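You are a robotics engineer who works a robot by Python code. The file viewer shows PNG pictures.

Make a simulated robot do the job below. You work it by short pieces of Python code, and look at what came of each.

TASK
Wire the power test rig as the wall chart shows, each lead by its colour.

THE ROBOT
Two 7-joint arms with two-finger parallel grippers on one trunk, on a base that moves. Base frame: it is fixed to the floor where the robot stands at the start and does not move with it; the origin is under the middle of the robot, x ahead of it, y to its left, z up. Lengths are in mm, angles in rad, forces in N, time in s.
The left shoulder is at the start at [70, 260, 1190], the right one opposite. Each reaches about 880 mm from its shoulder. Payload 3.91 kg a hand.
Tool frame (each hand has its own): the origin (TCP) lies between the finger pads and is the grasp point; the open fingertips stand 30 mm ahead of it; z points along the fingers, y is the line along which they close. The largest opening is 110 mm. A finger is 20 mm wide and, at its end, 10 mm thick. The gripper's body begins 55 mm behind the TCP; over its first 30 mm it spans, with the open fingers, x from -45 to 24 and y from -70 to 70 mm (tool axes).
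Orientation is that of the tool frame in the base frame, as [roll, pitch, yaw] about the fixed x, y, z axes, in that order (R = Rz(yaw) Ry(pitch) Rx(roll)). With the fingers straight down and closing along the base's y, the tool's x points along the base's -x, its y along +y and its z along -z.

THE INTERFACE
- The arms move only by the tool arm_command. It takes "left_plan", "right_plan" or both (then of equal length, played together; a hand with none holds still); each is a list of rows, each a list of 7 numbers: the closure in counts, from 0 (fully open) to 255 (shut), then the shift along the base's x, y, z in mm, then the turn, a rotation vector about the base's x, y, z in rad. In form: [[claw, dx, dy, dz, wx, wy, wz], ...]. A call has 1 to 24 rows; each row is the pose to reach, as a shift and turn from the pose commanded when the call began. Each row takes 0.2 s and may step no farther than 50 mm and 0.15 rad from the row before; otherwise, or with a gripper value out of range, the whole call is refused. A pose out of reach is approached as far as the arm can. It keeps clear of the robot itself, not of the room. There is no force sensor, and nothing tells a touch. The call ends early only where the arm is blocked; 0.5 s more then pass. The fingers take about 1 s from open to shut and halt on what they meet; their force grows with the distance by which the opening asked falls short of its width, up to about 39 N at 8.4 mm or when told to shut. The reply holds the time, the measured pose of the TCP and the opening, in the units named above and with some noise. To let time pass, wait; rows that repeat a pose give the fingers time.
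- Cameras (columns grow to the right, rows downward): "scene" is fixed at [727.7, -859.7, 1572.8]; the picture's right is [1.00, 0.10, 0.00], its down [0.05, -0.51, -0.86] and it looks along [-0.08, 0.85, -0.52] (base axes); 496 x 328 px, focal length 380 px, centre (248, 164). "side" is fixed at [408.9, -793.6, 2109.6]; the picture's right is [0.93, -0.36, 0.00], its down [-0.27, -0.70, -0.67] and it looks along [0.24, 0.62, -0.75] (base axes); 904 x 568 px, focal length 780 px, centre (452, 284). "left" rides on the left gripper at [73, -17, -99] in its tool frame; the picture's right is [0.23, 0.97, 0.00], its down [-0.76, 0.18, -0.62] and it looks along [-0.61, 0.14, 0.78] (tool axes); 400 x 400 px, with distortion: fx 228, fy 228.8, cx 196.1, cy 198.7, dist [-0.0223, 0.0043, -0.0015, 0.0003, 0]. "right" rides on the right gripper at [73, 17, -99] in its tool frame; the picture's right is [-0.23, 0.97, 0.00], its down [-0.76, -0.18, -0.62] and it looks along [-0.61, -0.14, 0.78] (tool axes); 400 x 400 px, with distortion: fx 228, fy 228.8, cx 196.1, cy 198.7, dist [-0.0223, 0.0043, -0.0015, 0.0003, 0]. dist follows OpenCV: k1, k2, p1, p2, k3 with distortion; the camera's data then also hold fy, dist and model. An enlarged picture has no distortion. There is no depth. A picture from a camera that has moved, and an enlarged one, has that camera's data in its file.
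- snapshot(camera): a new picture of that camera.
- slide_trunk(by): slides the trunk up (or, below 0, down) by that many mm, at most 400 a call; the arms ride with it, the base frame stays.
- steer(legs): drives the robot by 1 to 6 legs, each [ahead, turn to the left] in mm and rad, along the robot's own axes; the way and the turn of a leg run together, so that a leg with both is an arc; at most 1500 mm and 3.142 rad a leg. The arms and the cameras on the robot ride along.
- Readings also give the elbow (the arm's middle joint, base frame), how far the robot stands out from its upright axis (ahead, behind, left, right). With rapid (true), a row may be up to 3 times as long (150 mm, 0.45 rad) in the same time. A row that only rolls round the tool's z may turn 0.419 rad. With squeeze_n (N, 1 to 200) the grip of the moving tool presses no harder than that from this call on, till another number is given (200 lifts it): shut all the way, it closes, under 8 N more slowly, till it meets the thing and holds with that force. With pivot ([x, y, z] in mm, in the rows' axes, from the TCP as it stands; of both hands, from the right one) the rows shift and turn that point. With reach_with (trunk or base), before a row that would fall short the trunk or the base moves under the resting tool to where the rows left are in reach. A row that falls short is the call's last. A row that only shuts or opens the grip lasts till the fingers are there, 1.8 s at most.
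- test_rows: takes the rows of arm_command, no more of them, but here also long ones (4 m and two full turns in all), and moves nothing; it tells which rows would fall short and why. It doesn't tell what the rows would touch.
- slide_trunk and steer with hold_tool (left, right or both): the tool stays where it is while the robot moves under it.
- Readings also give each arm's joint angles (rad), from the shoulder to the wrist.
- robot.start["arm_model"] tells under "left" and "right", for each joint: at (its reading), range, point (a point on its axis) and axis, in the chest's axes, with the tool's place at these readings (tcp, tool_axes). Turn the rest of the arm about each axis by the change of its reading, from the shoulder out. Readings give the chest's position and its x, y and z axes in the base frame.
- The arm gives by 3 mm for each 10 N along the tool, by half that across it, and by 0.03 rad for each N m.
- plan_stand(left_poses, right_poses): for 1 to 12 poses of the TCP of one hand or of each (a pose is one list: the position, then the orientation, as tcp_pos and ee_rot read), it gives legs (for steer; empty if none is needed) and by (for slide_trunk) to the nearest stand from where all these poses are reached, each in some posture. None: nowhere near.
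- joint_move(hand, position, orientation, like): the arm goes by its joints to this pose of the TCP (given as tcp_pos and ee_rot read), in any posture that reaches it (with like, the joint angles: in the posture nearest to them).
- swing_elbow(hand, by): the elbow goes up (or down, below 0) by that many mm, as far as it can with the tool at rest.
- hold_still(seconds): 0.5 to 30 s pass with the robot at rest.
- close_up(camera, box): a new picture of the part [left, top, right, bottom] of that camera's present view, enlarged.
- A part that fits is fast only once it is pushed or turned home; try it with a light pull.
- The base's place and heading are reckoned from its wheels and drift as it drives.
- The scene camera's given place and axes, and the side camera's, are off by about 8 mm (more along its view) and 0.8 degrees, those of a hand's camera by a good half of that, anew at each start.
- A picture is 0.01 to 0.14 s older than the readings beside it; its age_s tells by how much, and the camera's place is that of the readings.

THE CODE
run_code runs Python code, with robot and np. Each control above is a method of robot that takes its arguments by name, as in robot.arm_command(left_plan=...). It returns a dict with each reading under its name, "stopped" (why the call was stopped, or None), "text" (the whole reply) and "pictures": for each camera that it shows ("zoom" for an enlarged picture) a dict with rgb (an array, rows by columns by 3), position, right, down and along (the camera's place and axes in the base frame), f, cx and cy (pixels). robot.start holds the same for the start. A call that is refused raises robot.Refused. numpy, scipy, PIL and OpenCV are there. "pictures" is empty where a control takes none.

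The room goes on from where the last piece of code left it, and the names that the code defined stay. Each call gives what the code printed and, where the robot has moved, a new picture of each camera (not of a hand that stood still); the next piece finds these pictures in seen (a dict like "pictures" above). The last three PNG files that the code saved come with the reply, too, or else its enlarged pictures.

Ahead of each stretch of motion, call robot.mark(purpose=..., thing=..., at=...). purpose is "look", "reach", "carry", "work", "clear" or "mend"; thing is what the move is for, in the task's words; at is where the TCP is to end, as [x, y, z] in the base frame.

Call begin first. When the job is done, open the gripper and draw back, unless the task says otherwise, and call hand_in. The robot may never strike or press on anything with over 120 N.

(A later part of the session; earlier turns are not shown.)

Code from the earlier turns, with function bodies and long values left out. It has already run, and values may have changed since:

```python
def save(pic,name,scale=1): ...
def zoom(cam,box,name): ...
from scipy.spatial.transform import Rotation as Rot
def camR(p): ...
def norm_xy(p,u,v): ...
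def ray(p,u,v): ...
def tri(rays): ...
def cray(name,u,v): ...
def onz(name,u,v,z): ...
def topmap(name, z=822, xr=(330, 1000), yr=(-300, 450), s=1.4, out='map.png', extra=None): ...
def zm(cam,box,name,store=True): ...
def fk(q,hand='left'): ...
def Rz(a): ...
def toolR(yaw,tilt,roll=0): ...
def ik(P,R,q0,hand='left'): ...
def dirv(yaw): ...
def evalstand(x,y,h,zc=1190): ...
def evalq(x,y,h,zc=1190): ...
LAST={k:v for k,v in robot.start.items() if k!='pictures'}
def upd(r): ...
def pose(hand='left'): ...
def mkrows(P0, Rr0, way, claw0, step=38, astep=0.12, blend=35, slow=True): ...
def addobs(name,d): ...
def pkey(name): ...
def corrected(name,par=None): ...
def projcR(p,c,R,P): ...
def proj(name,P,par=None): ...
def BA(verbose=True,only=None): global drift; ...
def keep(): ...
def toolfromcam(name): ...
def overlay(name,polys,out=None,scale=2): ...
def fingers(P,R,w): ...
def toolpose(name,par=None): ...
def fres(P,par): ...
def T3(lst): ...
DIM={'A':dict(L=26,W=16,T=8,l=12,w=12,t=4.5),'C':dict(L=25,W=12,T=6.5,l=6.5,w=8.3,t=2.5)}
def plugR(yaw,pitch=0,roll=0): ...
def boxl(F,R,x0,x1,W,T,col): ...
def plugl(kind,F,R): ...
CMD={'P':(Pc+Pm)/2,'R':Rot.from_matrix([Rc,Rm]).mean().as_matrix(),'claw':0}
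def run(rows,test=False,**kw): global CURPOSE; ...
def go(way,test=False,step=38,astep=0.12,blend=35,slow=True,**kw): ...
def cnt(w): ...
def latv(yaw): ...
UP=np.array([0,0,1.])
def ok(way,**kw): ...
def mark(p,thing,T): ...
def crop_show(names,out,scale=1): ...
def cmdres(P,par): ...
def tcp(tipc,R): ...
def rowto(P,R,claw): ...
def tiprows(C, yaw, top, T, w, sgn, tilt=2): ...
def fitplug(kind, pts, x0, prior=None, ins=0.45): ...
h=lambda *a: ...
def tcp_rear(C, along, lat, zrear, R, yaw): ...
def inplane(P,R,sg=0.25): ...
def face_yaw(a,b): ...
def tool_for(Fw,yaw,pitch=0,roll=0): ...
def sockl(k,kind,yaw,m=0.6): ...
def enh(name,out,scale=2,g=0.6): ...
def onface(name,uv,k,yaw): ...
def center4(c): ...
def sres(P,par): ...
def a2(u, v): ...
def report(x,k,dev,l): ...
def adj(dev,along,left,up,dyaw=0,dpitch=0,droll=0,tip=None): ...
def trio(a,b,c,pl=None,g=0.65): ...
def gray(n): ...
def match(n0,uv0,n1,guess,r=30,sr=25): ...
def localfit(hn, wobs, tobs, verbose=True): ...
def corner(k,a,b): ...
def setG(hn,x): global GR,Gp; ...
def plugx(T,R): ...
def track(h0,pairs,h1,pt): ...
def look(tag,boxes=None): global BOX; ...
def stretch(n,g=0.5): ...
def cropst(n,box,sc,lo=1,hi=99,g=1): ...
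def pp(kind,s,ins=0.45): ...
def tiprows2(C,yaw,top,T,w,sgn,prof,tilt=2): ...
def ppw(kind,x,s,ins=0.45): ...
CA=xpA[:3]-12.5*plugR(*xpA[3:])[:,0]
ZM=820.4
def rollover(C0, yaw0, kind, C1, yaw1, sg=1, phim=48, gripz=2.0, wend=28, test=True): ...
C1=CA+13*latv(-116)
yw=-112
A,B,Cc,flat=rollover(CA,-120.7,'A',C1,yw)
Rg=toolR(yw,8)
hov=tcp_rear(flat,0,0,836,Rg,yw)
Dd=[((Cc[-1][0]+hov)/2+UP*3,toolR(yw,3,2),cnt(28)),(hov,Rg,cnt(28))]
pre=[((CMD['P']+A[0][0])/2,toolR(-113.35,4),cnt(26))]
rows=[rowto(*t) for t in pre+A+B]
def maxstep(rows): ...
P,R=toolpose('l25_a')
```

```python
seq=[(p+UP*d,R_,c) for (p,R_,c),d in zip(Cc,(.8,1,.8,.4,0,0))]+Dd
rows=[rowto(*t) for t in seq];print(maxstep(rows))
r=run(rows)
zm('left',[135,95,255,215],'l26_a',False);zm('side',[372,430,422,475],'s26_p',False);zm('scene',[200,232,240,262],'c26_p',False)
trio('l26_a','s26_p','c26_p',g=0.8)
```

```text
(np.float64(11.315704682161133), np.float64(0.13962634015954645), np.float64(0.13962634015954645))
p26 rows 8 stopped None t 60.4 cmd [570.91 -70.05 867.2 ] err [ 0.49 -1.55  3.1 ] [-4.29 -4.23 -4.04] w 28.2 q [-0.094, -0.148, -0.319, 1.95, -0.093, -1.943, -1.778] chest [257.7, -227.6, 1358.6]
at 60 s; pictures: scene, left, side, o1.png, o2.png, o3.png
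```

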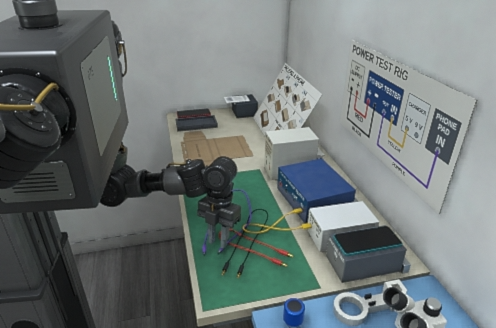

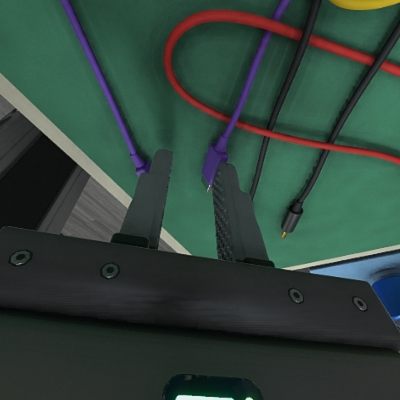

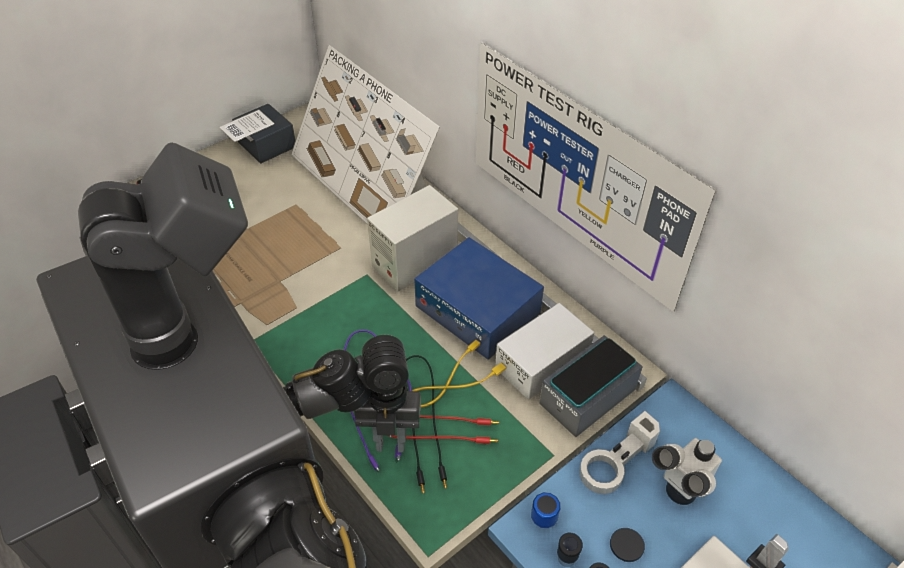

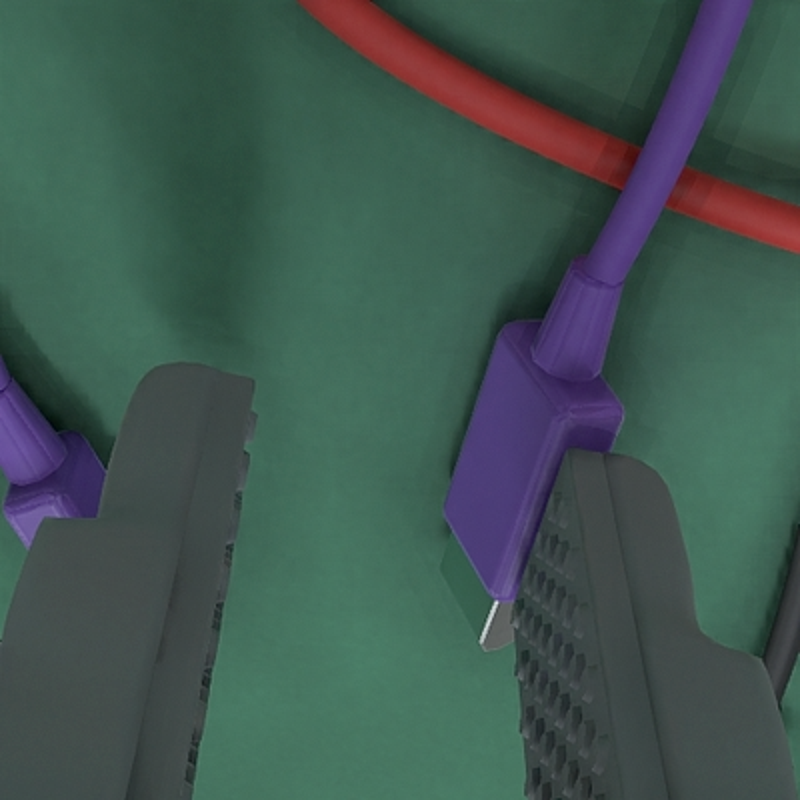

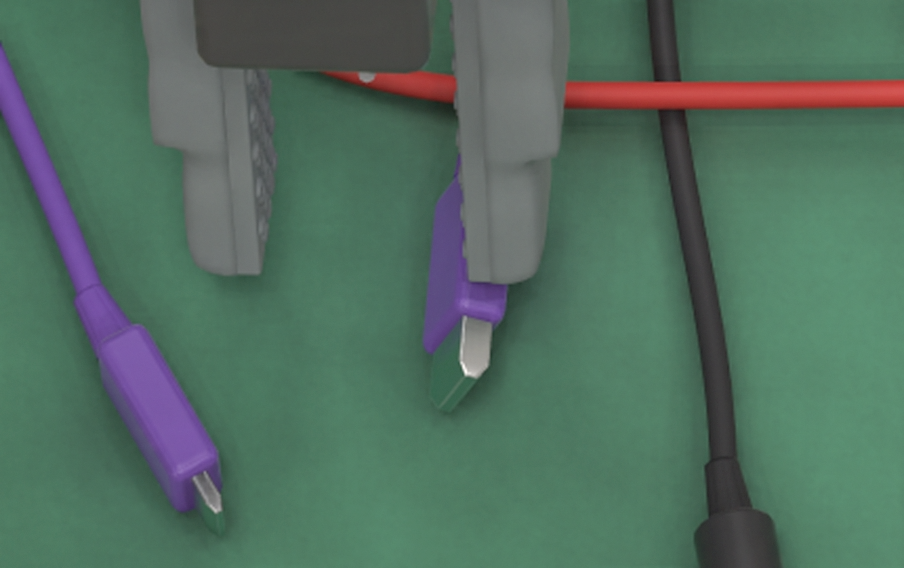

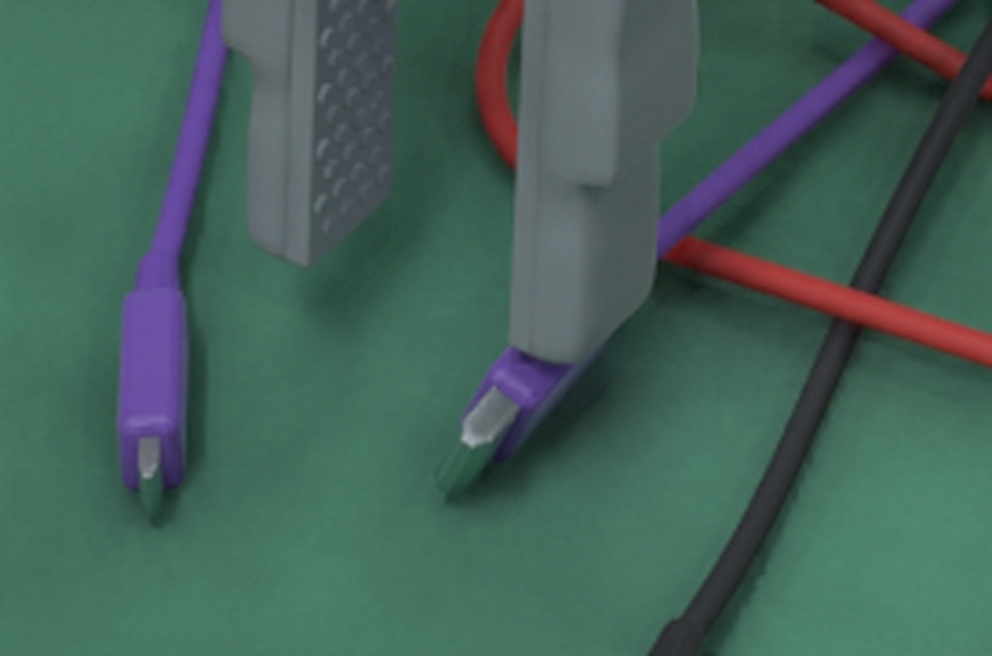

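```python
print(LAST['left_elbow'])
xpA=fitplug('A',[('s26_p',(0,1,1),(466,309),3),('s26_p',(0,1,-1),(505,320),2),('s26_p',(0,-1,1),(424,352),2),('s26_p',(-1,-1,1),(435,205),3),('s26_p',[9.5,6,0],(471,378),2),('s26_p',[9.5,-6,0],(443,411),2),
 ('c26_p',(0,1,1),h(494,372),1.5),('c26_p',(0,1,-1),h(536,402),1),('c26_p',(0,-1,-1),h(503,466),1),('c26_p',[9.5,6,0],h(473,445),1),('c26_p',[9.5,-6,0],h(446,496),1)],[580,-90,828,-110,0,60])
T,R=localfit('l26_a',[('l26_a',ppw('A',xpA,s_),h(*uv),2.5) for s_,uv in [((-1,1,1),(558,416)),((-1,1,-1),(624,412)),((0,1,1),(494,602)),((0,-1,1),(444,513)),((-1,-1,1),(501,324))]],
  [('s26_p',np.array([-9.7,14.4,30]),(469,281),2),('s26_p',np.array([-9.7,-14.4,30]),(261,275),2),('c26_p',np.array([-9.7,14.4,30]),h(510,346),1),('c26_p',np.array([-9.7,-14.4,30]),h(308,266),1)])
CA=xpA[:3]-12.5*plugR(*xpA[3:])[:,0];print(CA)
for s_ in [(0,1,1),(-1,1,1),(0,-1,-1),(-1,-1,-1)]: q=ppw('A',xpA,s_,0);print(s_,q,'in tool',R.T@(q-T))
for uv in [(678,170),(700,280),(718,400)]:
    q=onz('s26_p',*uv,822.5);print(q,(q-CA)@latv(xpA[3]),(q-CA)@dirv(xpA[3]))
trio('l26_a','s26_p','c26_p',plugl('A',xpA[:3],plugR(*xpA[3:])),g=0.8)
```

```text
[278.8, -24.9, 985.1]
A [ 578.21  -91.29  829.89 -111.85   -1.63   66.9 ] sd [0.1  0.29 0.37 0.64 0.73 0.75] res [-2.2 -0.9  0.3 -1.7 -0.3 -0.6  0.2 -1.1  1.4  0.4  0.9  1.5 -0.4 -0.4  1.1  1.   0.2  0.7 -1.1 -0.  -1.3 -0.3]
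local [ 0.69 -0.5   0.75] sd [0.19 0.19 0.22] res [ 0.8  1.1  0.7  1.   0.  -0.1 -0.4 -2.1 -0.2 -0.5 -2.3  0.3  1.9  0.2 -2.  -1.5  3.   1.3] bias [ 0.3  -0.88  2.52]
[582.86 -79.69 830.25]
(0, 1, 1) [577.61 -91.32 838.82] in tool [-11.96  13.45  32.98]
(-1, 1, 1) [586.91 -68.13 839.53] in tool [12.69 13.28 28.78]
(0, -1, -1) [578.8  -91.25 820.97] in tool [-8.95 14.42 50.59]
(-1, -1, -1) [588.1  -68.06 821.68] in tool [15.69 14.25 46.39]
[617.06 -71.82 822.5 ] 28.809527230436363 -20.03900115099274
[614.3  -90.21 822.5 ] 33.103980103881476 -1.9398646015176877
[ 610.54 -109.64  822.5 ] 36.839718350492376 17.48978833431151
at 60 s; pictures: o1.png, o2.png, o3.png
```

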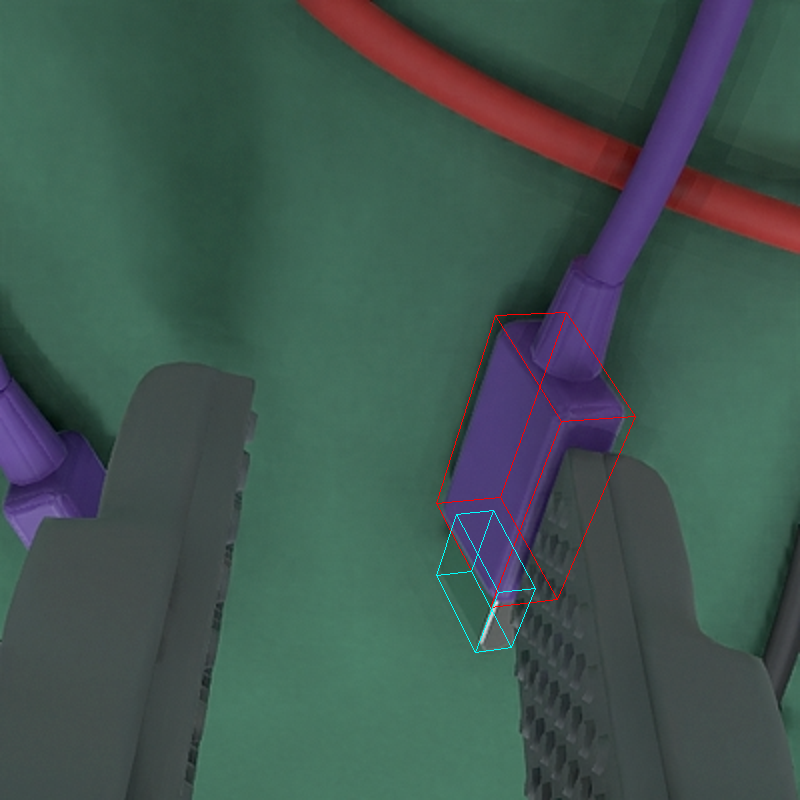

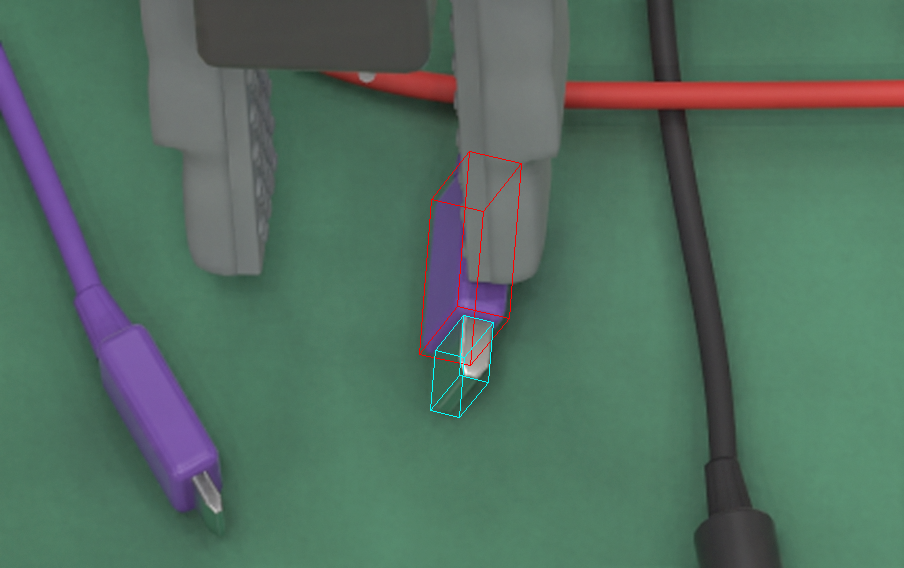

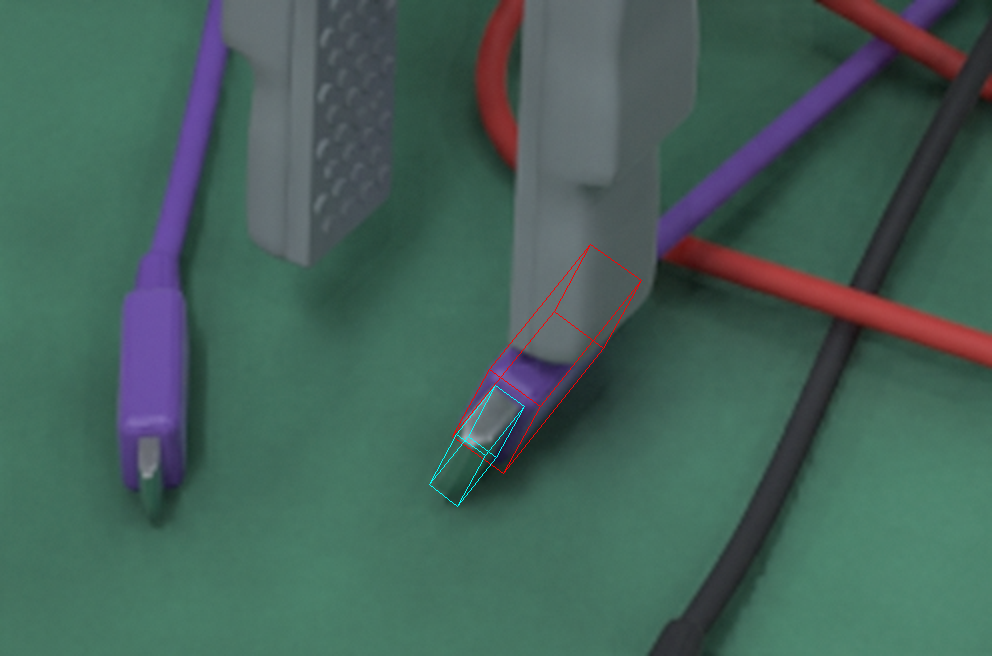

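```python
yw=-112;R_=toolR(yw,3)
tipc=CMD['P']+30*CMD['R'][:,2]
rows=[rowto(CMD['P']+UP*5,CMD['R'],cnt(28)),rowto(tipc+UP*4.5-5*latv(yw)-30*R_[:,2],R_,cnt(28))]
mark('mend','purple lead big plug (lay it flat)',CMD['P']+rows[-1][1:4])
r=run(rows)
zm('left',[135,95,255,215],'l27_a',False);zm('side',[372,430,422,475],'s27_p',False);zm('scene',[200,232,240,262],'c27_p',False)
trio('l27_a','s27_p','c27_p',g=0.8)
```

```text
p27 rows 2 stopped None t 61.2 cmd [565.3  -70.6  871.95] err [-1.3  -0.7   1.05] [-2.77  2.84 -4.91] w 28.2 q [-0.082, -0.072, -0.431, 1.972, -0.126, -1.944, -1.634] chest [257.7, -227.2, 1360.1]
at 61 s; pictures: scene, left, side, o1.png, o2.png, o3.png
```

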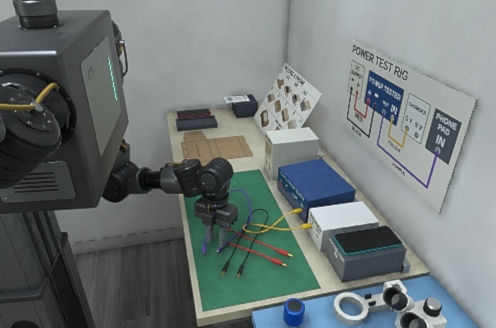

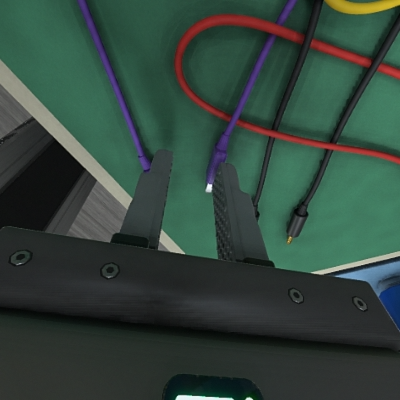

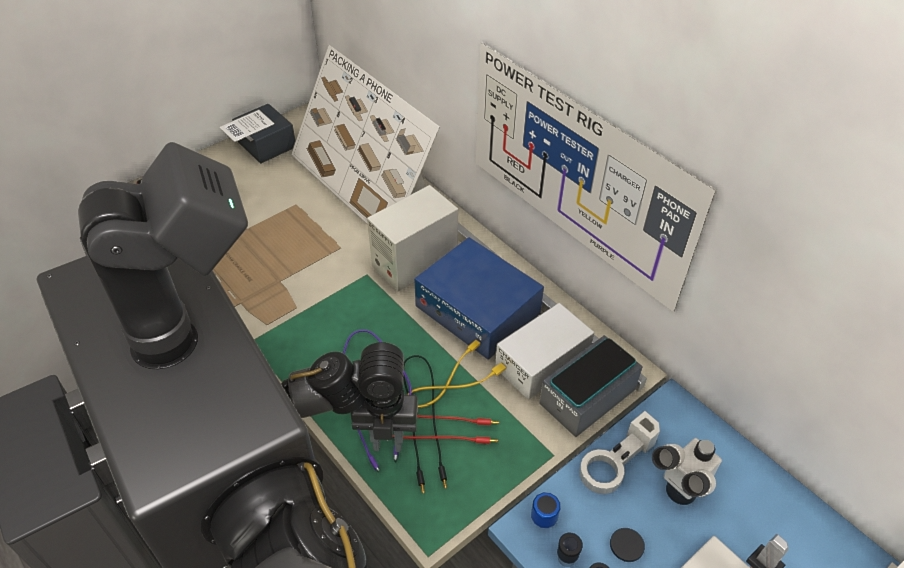

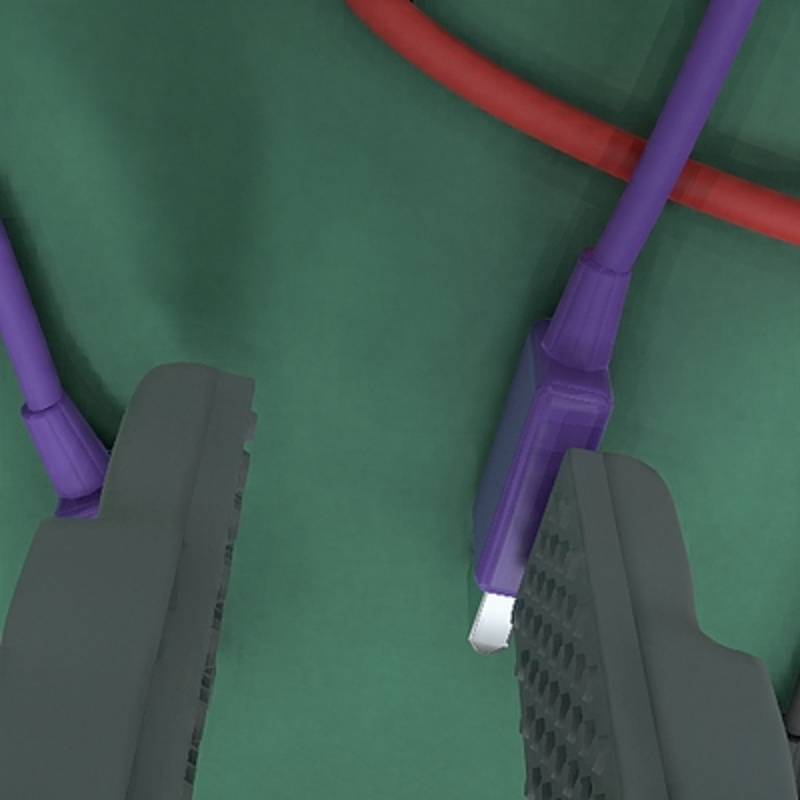

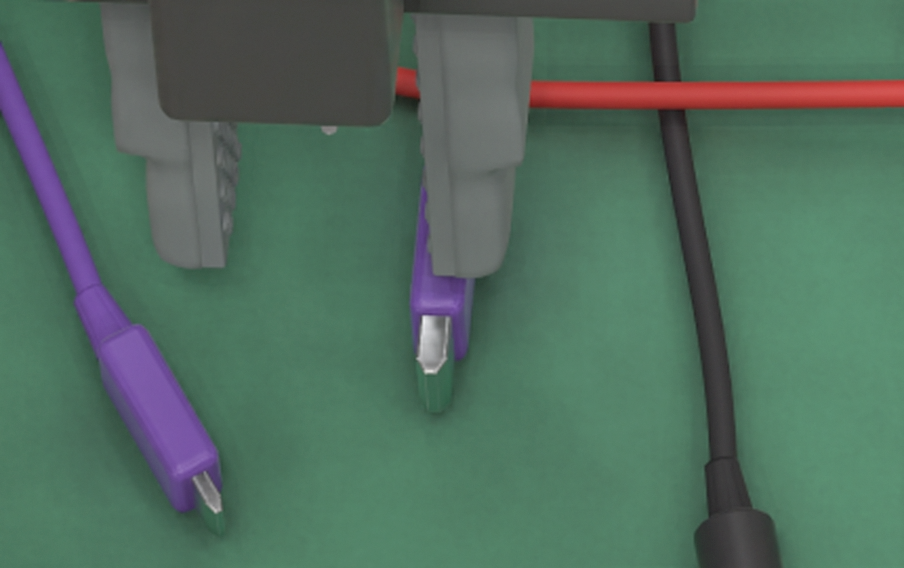

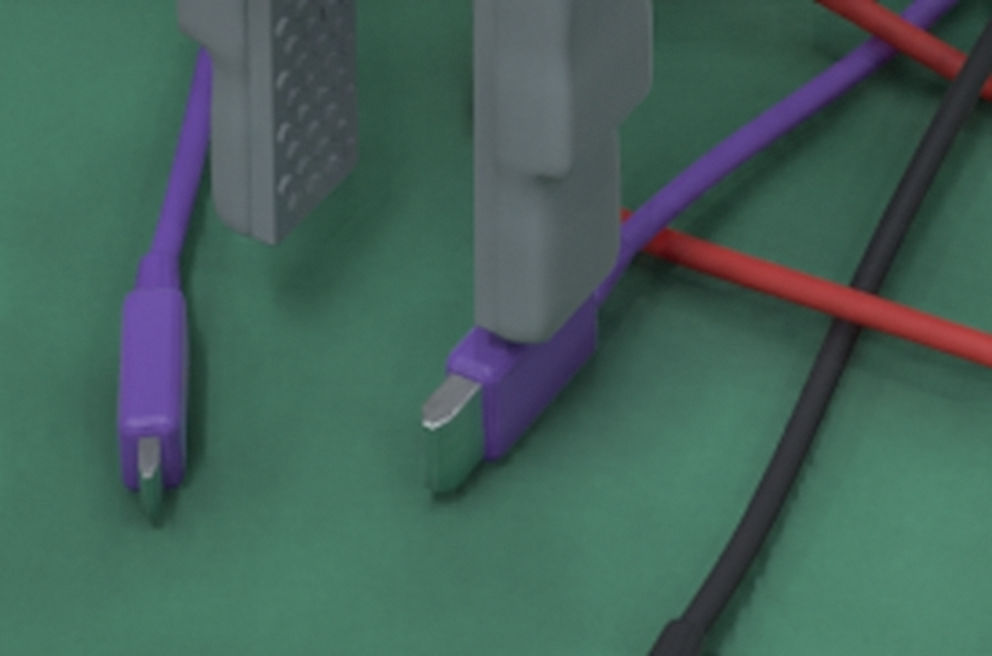

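```python
xpA=fitplug('A',[('s27_p',(0,1,1),(413,309),2),('s27_p',(0,1,-1),(465,310),2),('s27_p',(0,-1,-1),(467,357),3),('s27_p',[9.5,6,0],(433,373),2),('s27_p',[9.5,-6,0],(436,412),2),
 ('c27_p',(0,1,1),h(447,362),1),('c27_p',(0,1,-1),h(495,376),1),('c27_p',(0,-1,-1),h(497,461),1),('c27_p',(-1,-1,-1),h(597,347),1),('c27_p',[9.5,6,0],h(431,428),1),('c27_p',[9.5,-6,0],h(440,493),1)],[576,-90,828,-110,0,90])
T,R=localfit('l27_a',[('l27_a',ppw('A',xpA,s_),h(*uv),2.5) for s_,uv in [((-1,1,1),(540,392)),((-1,1,-1),(612,402)),((0,1,1),(475,588)),((-1,-1,1),(536,321))]],
  [('s27_p',np.array([-9.7,14.4,30]),(432,275),2),('s27_p',np.array([-9.7,-14.4,30]),(224,268),2),('c27_p',np.array([-9.7,14.4,30]),h(475,325),1),('c27_p',np.array([-9.7,-14.4,30]),h(276,245),1)])
BIAS=T-CMD['P'];CA=xpA[:3]-12.5*plugR(*xpA[3:])[:,0];yw=xpA[3];print(CA)
piv=CA+4*latv(yw);zb=CA[2]-8;print('bottom',zb)
R_=toolR(yw,2);w=28;seq=[]
for l,z in[(-8,19),(-8,15),(-4.6,16),(0,16.6),(4.6,16),(9,14.2),(12.7,11.4),(15,8.6),(16,6.3),(16,6.0)]:
    tipc=np.array([piv[0],piv[1],zb+z])+(l-2.5-w/2)*latv(yw);seq.append((tcp(tipc,R_),R_,cnt(w)))
for l,z in[(18,9),(24.5,9.5)]:
    tipc=np.array([piv[0],piv[1],zb+z])+(l-2.5-w/2)*latv(yw);seq.append((tcp(tipc,R_),R_,cnt(w)))
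rows=[rowto(*t) for t in seq];print(np.array(rows));t=run(rows,test=True)
```

```text
A [ 574.93  -89.81  829.57 -111.52   -0.78   89.62] sd [0.09 0.3  0.35 0.56 0.52 0.76] res [-0.1 -1.  -1.4 -0.8 -0.2  0.8  0.1  1.1  0.3  1.8  0.8 -1.9  0.8  0.4  1.9  1.3 -0.1 -1.3  0.4 -0.7 -2.2  1.4]
local [ 0.26 -2.24 -1.12] sd [0.19 0.21 0.23] res [ 0.3  0.3  0.2  1.2  0.7 -0.1 -0.4 -1.2 -1.9  0.2  2.3  0.2 -1.9 -1.6  2.1  0.8] bias [ 0.42 -0.55  0.07]
[579.51 -78.18 829.74]
bottom 821.737856031573
[[190.    -4.9    1.45  -1.3    0.02  -0.01   0.01]
 [190.    -4.9    1.45  -5.3    0.02  -0.01   0.01]
 [190.    -1.73   0.2   -4.3    0.02  -0.01   0.01]
 [190.     2.55  -1.48  -3.7    0.02  -0.01   0.01]
 [190.     6.83  -3.17  -4.3    0.02  -0.01   0.01]
 [190.    10.92  -4.78  -6.1    0.02  -0.01   0.01]
 [190.    14.36  -6.14  -8.9    0.02  -0.01   0.01]
 [190.    16.5   -6.98 -11.7    0.02  -0.01   0.01]
 [190.    17.43  -7.35 -14.     0.02  -0.01   0.01]
 [190.    17.43  -7.35 -14.3    0.02  -0.01   0.01]
 [190.    19.29  -8.09 -11.3    0.02  -0.01   0.01]
 [190.    25.34 -10.47 -10.8    0.02  -0.01   0.01]]
12 every row is in reach
at 61 s; pictures: scene, side
```

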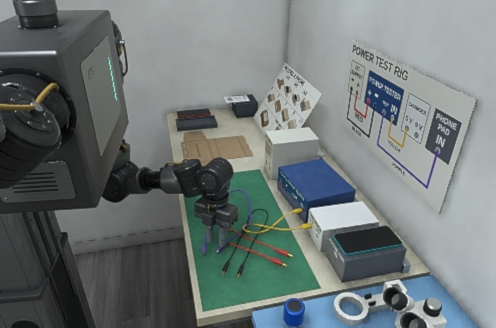

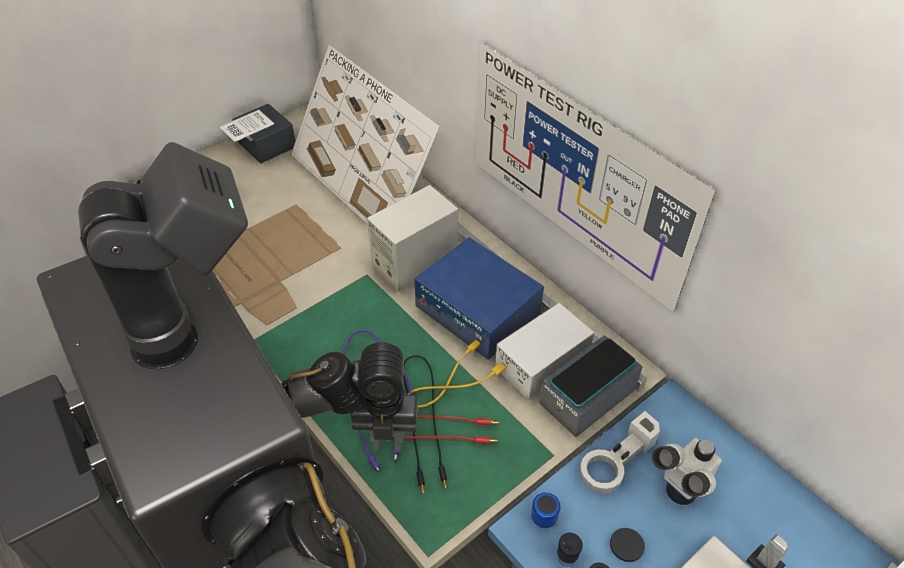

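```python
r=run(rows[:9])
zm('left',[135,95,255,215],'l28_a',False);zm('side',[372,430,422,475],'s28_p',False);zm('scene',[200,232,240,262],'c28_p',False)
trio('l28_a','s28_p','c28_p',g=0.8)
```

```text
p28 rows 9 stopped None t 63.3 cmd [582.73 -77.95 857.95] err [0.17 0.15 2.85] [-1.73  1.32 -4.27] w 28.2 q [-0.035, -0.072, -0.461, 1.888, -0.134, -1.895, -1.583] chest [258.5, -226.9, 1360.9]
at 64 s; pictures: scene, left, side, o1.png, o2.png, o3.png
```

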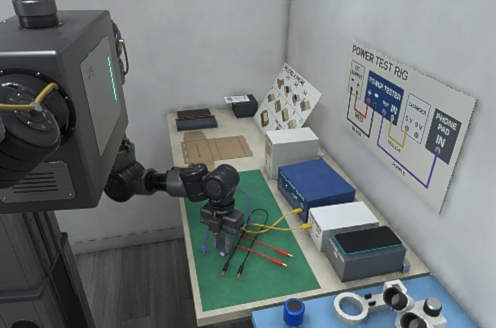

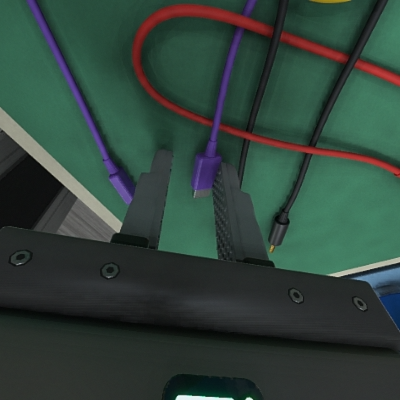

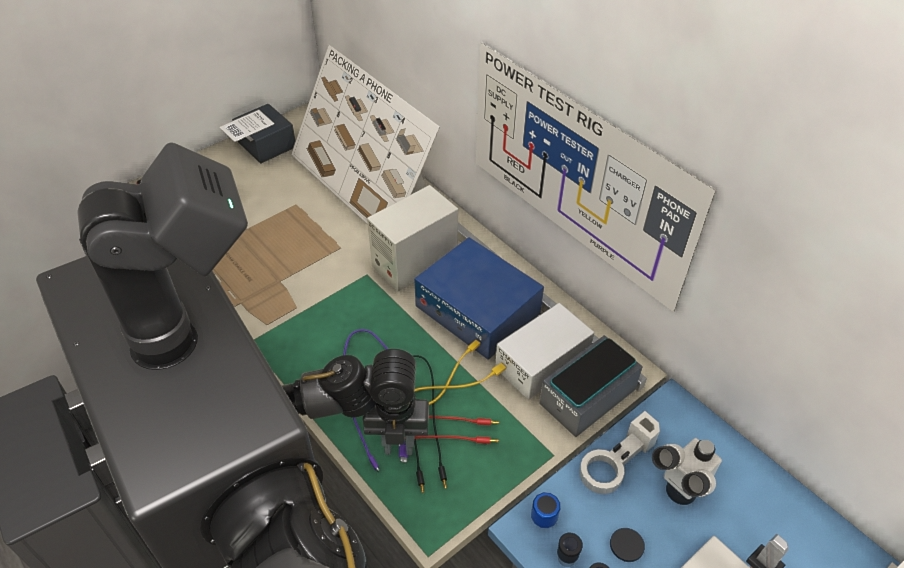

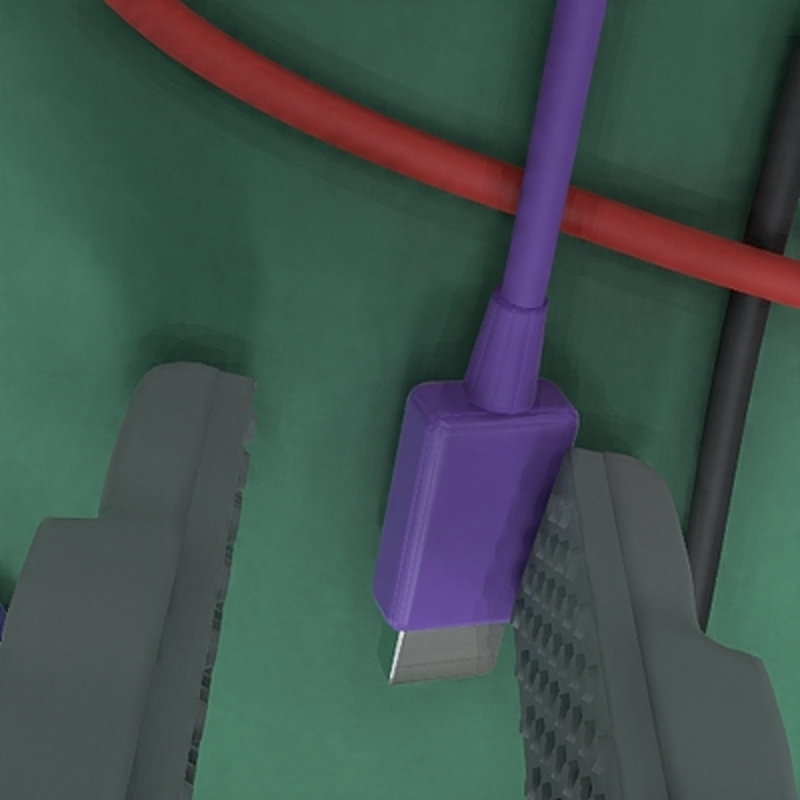

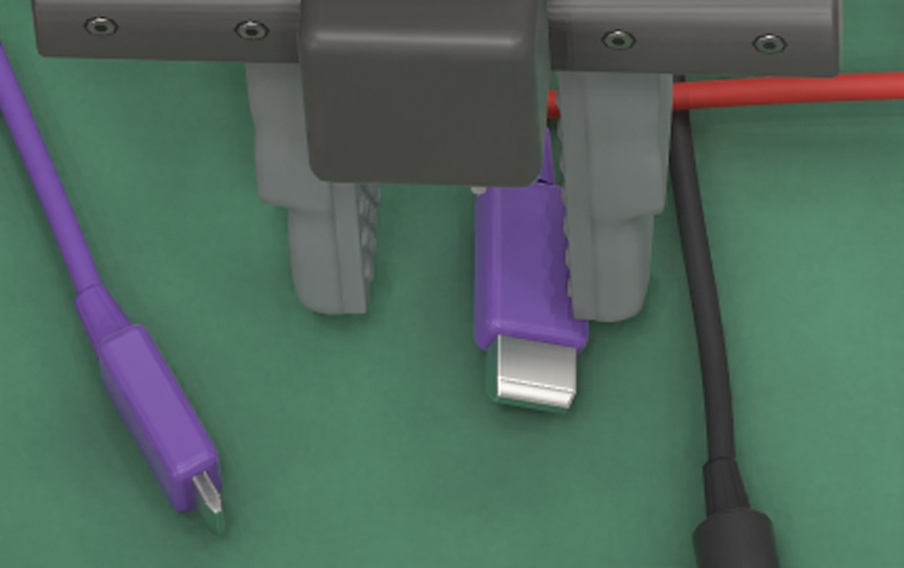

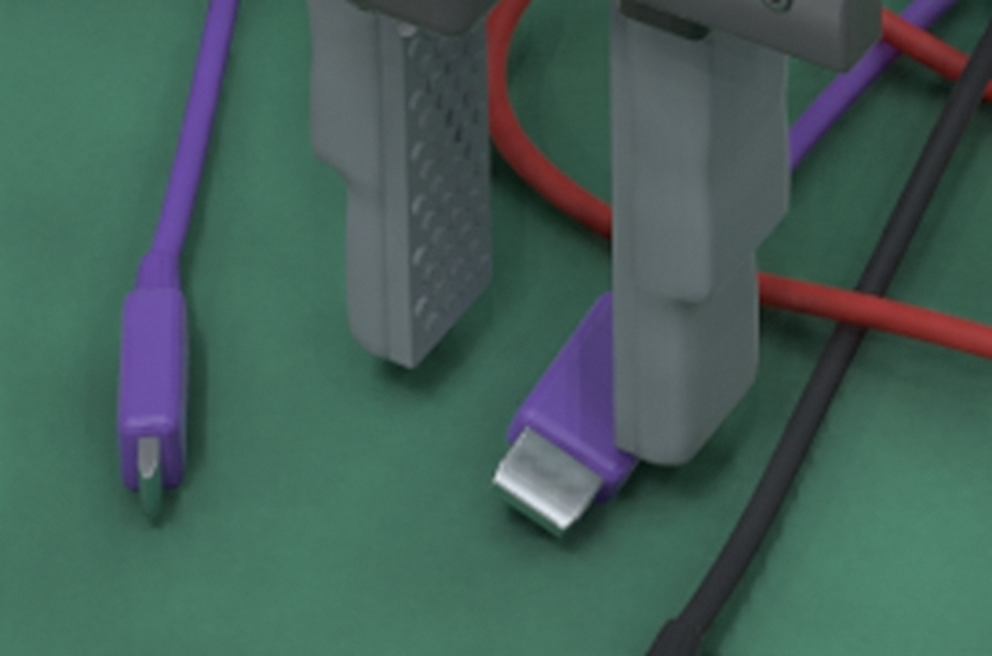

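```python
rows=[rowto(CMD['P']+UP*5,CMD['R'],cnt(28)),rowto(CMD['P']+UP*6+7.5*latv(yw),CMD['R'],cnt(28))]
r=run(rows)
zm('left',[135,95,255,215],'l29_a',False);zm('side',[372,430,422,475],'s29_p',False);zm('scene',[200,232,240,262],'c29_p',False)
trio('l29_a','s29_p','c29_p',g=0.8)
```

```text
p29 rows 2 stopped None t 64.5 cmd [589.71 -80.7  863.95] err [-0.21 -0.8   2.65] [-0.62  4.11 -4.38] w 28.2 q [-0.017, -0.082, -0.463, 1.883, -0.134, -1.915, -1.58] chest [258.8, -227.3, 1359.5]
at 65 s; pictures: scene, left, side, o1.png, o2.png, o3.png
```

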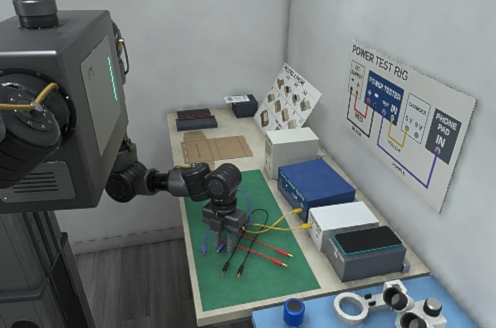

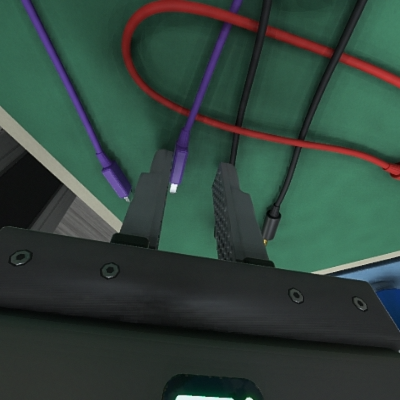

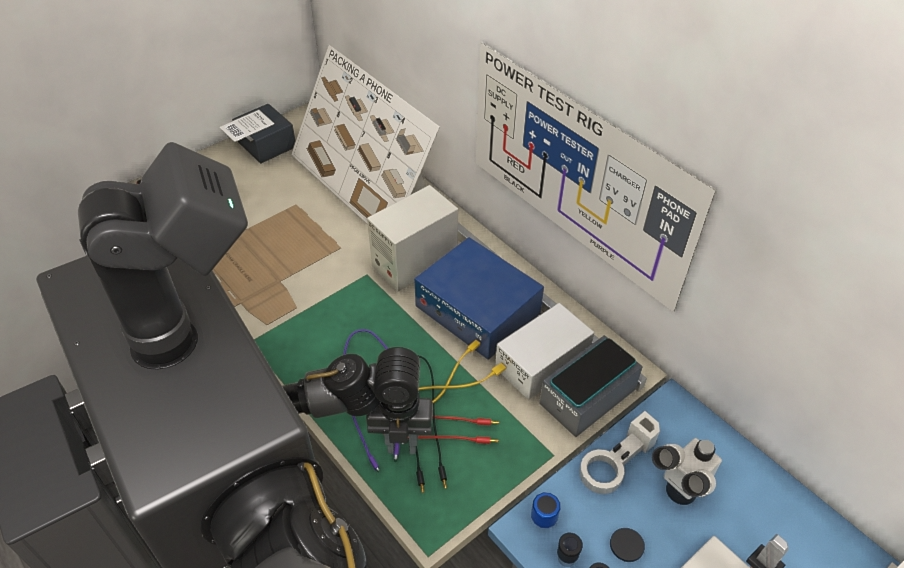

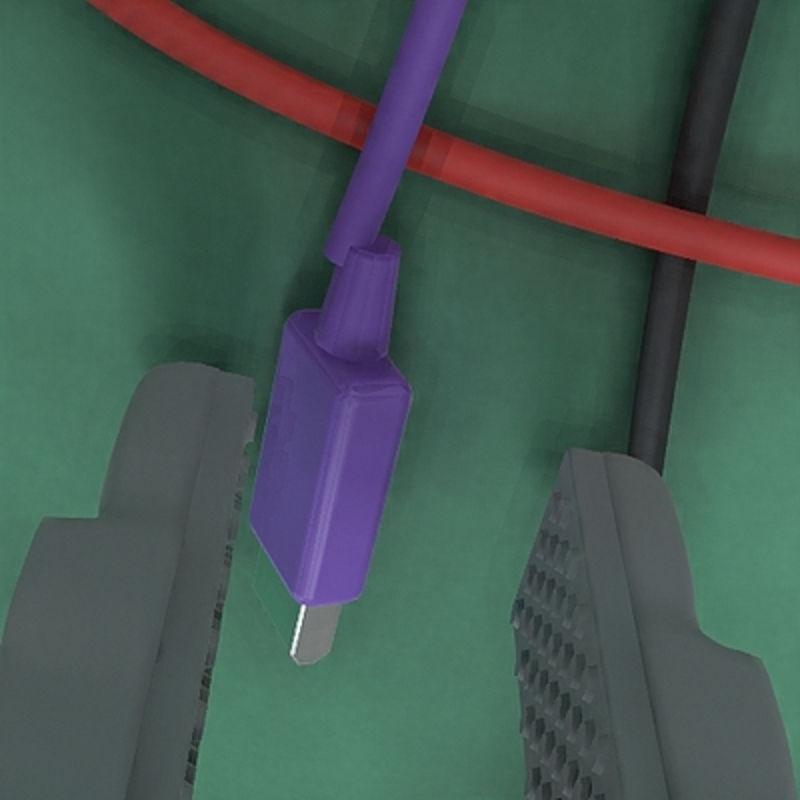

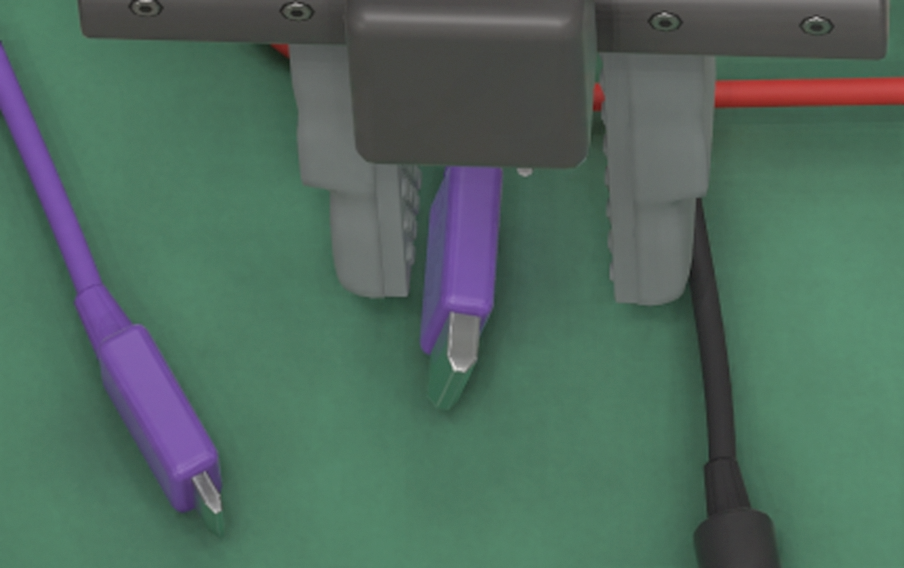

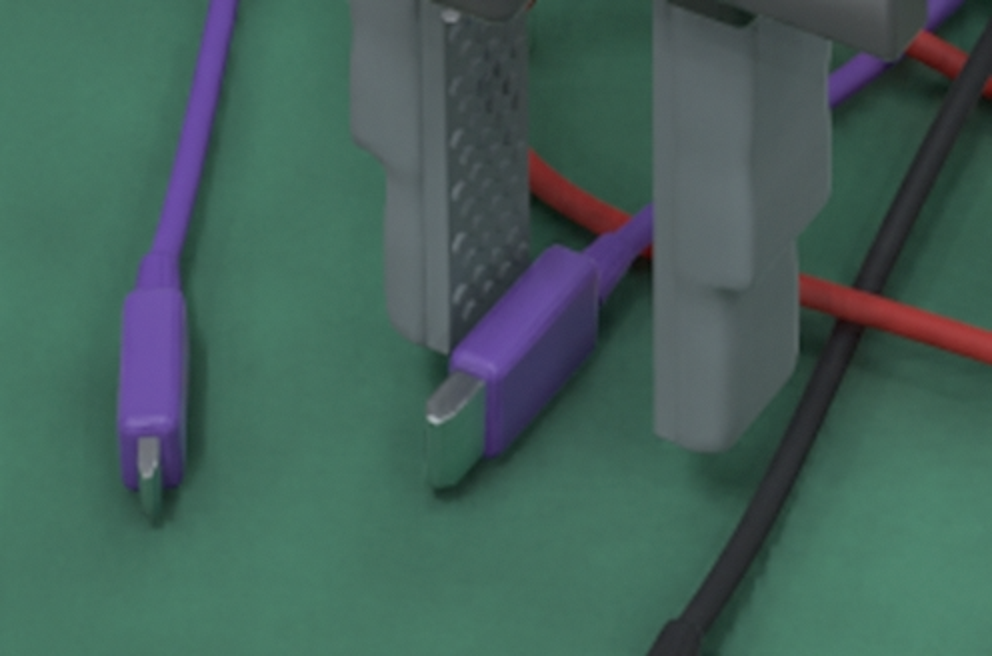

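```python
zm('left',[135,95,255,215],'l29_c',False);zm('side',[372,430,422,475],'s29_q',False);zm('scene',[200,232,240,262],'c29_q',False)
trio('l29_c','s29_q','c29_q',plugl('A',xpA[:3],plugR(*xpA[3:])),g=0.8)
```

```text
at 65 s; pictures: o1.png, o2.png, o3.png
```

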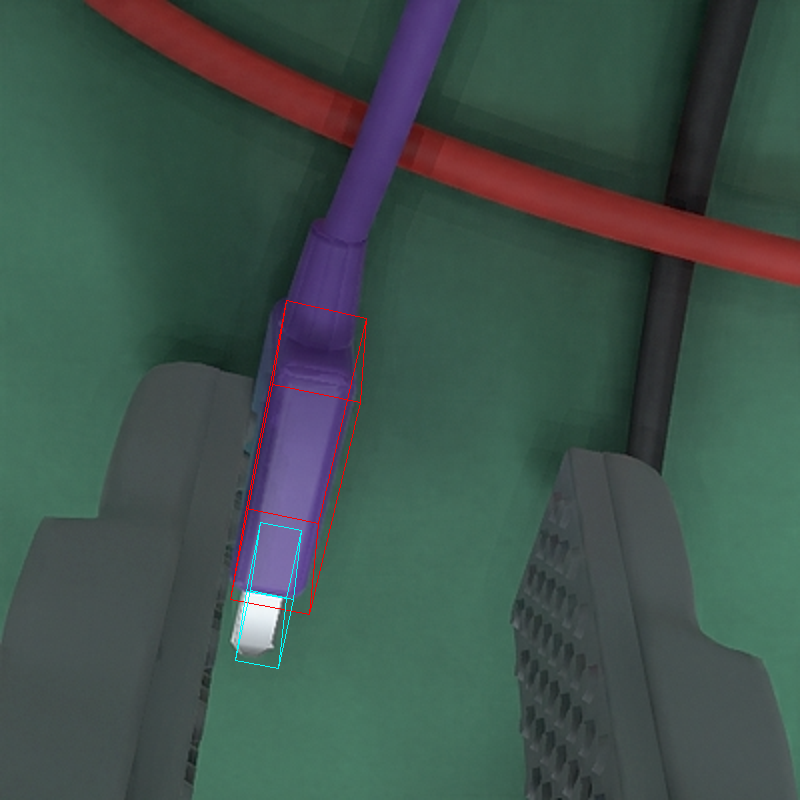

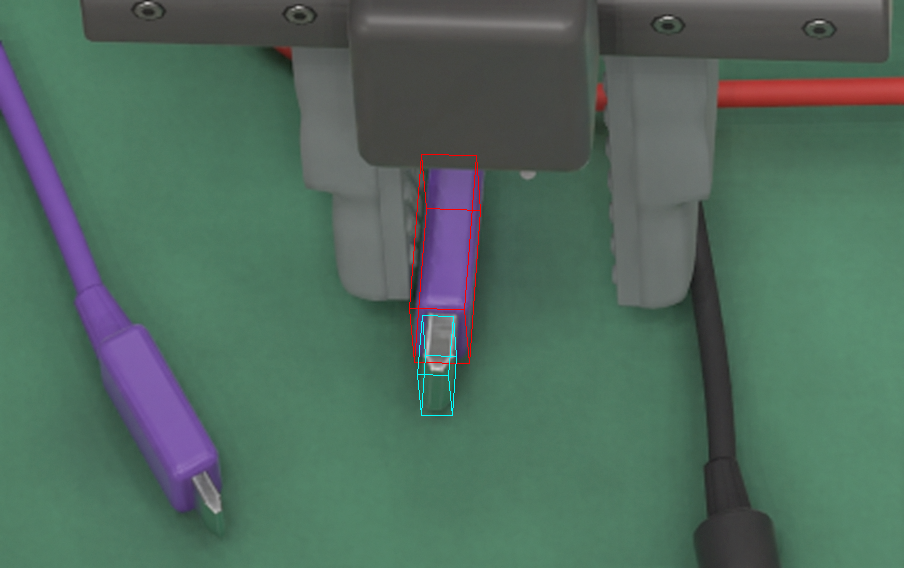

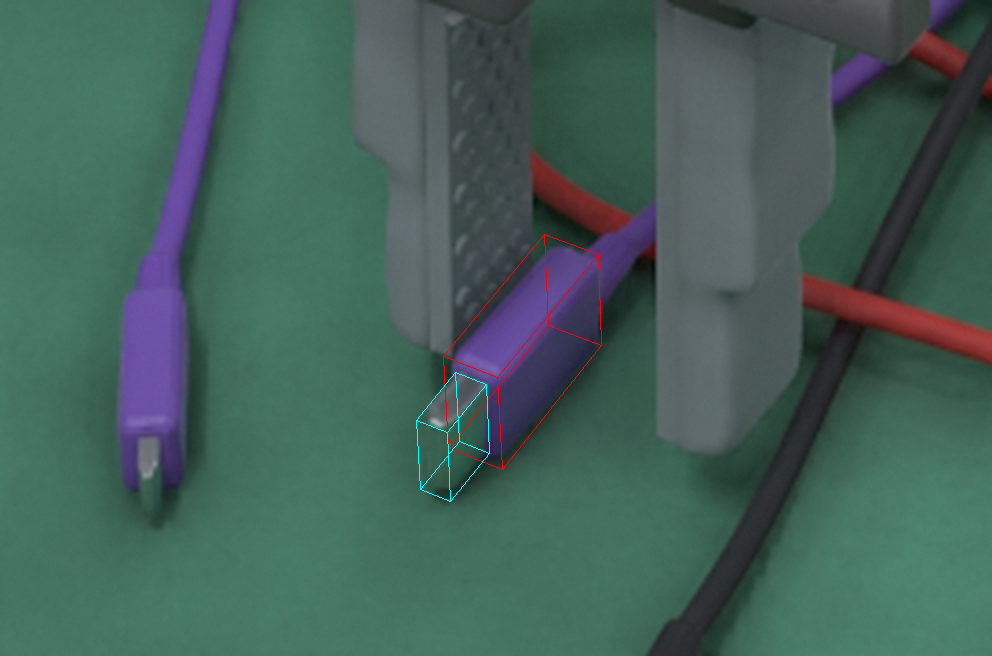

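```python
yw=-111.5;piv=CA+4.4*latv(yw);zb=821.5;BIAS=np.array([0.3,-0.5,0.5])
def edgepose(piv,yaw,l,z,psi,w,tilt=1,along=0,sg=1):
    # upper pad's inner tip edge at lateral l (toward the roll direction), height z; sg=1: roll to the left
    R_=toolR(yaw,tilt,sg*psi);E=np.array([piv[0],piv[1],zb+z])+sg*l*latv(yaw)+along*dirv(yaw)
    return tcp(E-sg*w/2*R_[:,1],R_),R_,cnt(w)
seq=[(CMD['P']+UP*9-1*latv(yw),CMD['R'],cnt(28)),edgepose(piv,yw,9,25,6,24),edgepose(piv,yw,-3,25,12,20.5),edgepose(piv,yw,-10,20,18,17)]
for l,z in[(-8,15),(-4.6,16.1),(0,16.7),(4.6,16.1),(9,14.3),(12.3,11.5),(14.2,9),(15,7.3)]: seq.append(edgepose(piv,yw,l-1.9,z-0.6,18,17))
rows=[rowto(*t) for t in seq];print(np.array(rows),maxstep(rows));t=run(rows,test=True)
if 'every row' in t['text']:
    mark('mend','purple lead big plug (roll it flat)',seq[-1][0])
    r=run(rows)
    zm('left',[150,115,250,215],'l30_a',False);zm('side',[372,430,422,475],'s30_p',False);zm('scene',[200,232,240,262],'c30_p',False)
    trio('l30_a','s30_p','c30_p',g=0.8)
```

```text
[[190.    -0.93   0.37   9.     0.     0.     0.  ]
 [199.   -11.86   4.11  10.62  -0.02  -0.1    0.  ]
 [207.   -24.14   8.95   9.26  -0.06  -0.2    0.  ]
 [216.   -31.66  11.91   2.95  -0.1   -0.3    0.  ]
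 [216.   -31.57  11.88  -2.65  -0.1   -0.3    0.  ]
 [216.   -28.41  10.63  -1.55  -0.1   -0.3    0.  ]
 [216.   -24.13   8.94  -0.95  -0.1   -0.3    0.  ]
 [216.   -19.85   7.26  -1.55  -0.1   -0.3    0.  ]
 [216.   -15.75   5.65  -3.35  -0.1   -0.3    0.  ]
 [216.   -12.68   4.44  -6.15  -0.1   -0.3    0.  ]
 [216.   -10.92   3.74  -8.65  -0.1   -0.3    0.  ]
 [216.   -10.17   3.45 -10.35  -0.1   -0.3    0.  ]] (np.float64(13.263501515447826), np.float64(0.10616591541925989), np.float64(0.10616591541925988))
12 every row is in reach
p30 rows 12 stopped None t 67.7 cmd [579.54 -77.25 853.6 ] err [-0.84 -0.35  3.4 ] [ 3.2  -1.69  1.85] w 16.6 q [-0.171, 0.044, -0.494, 2.018, -0.112, -1.536, -1.566] chest [257.8, -227.1, 1360.1]
at 68 s; pictures: scene, left, side, o1.png, o2.png, o3.png
```

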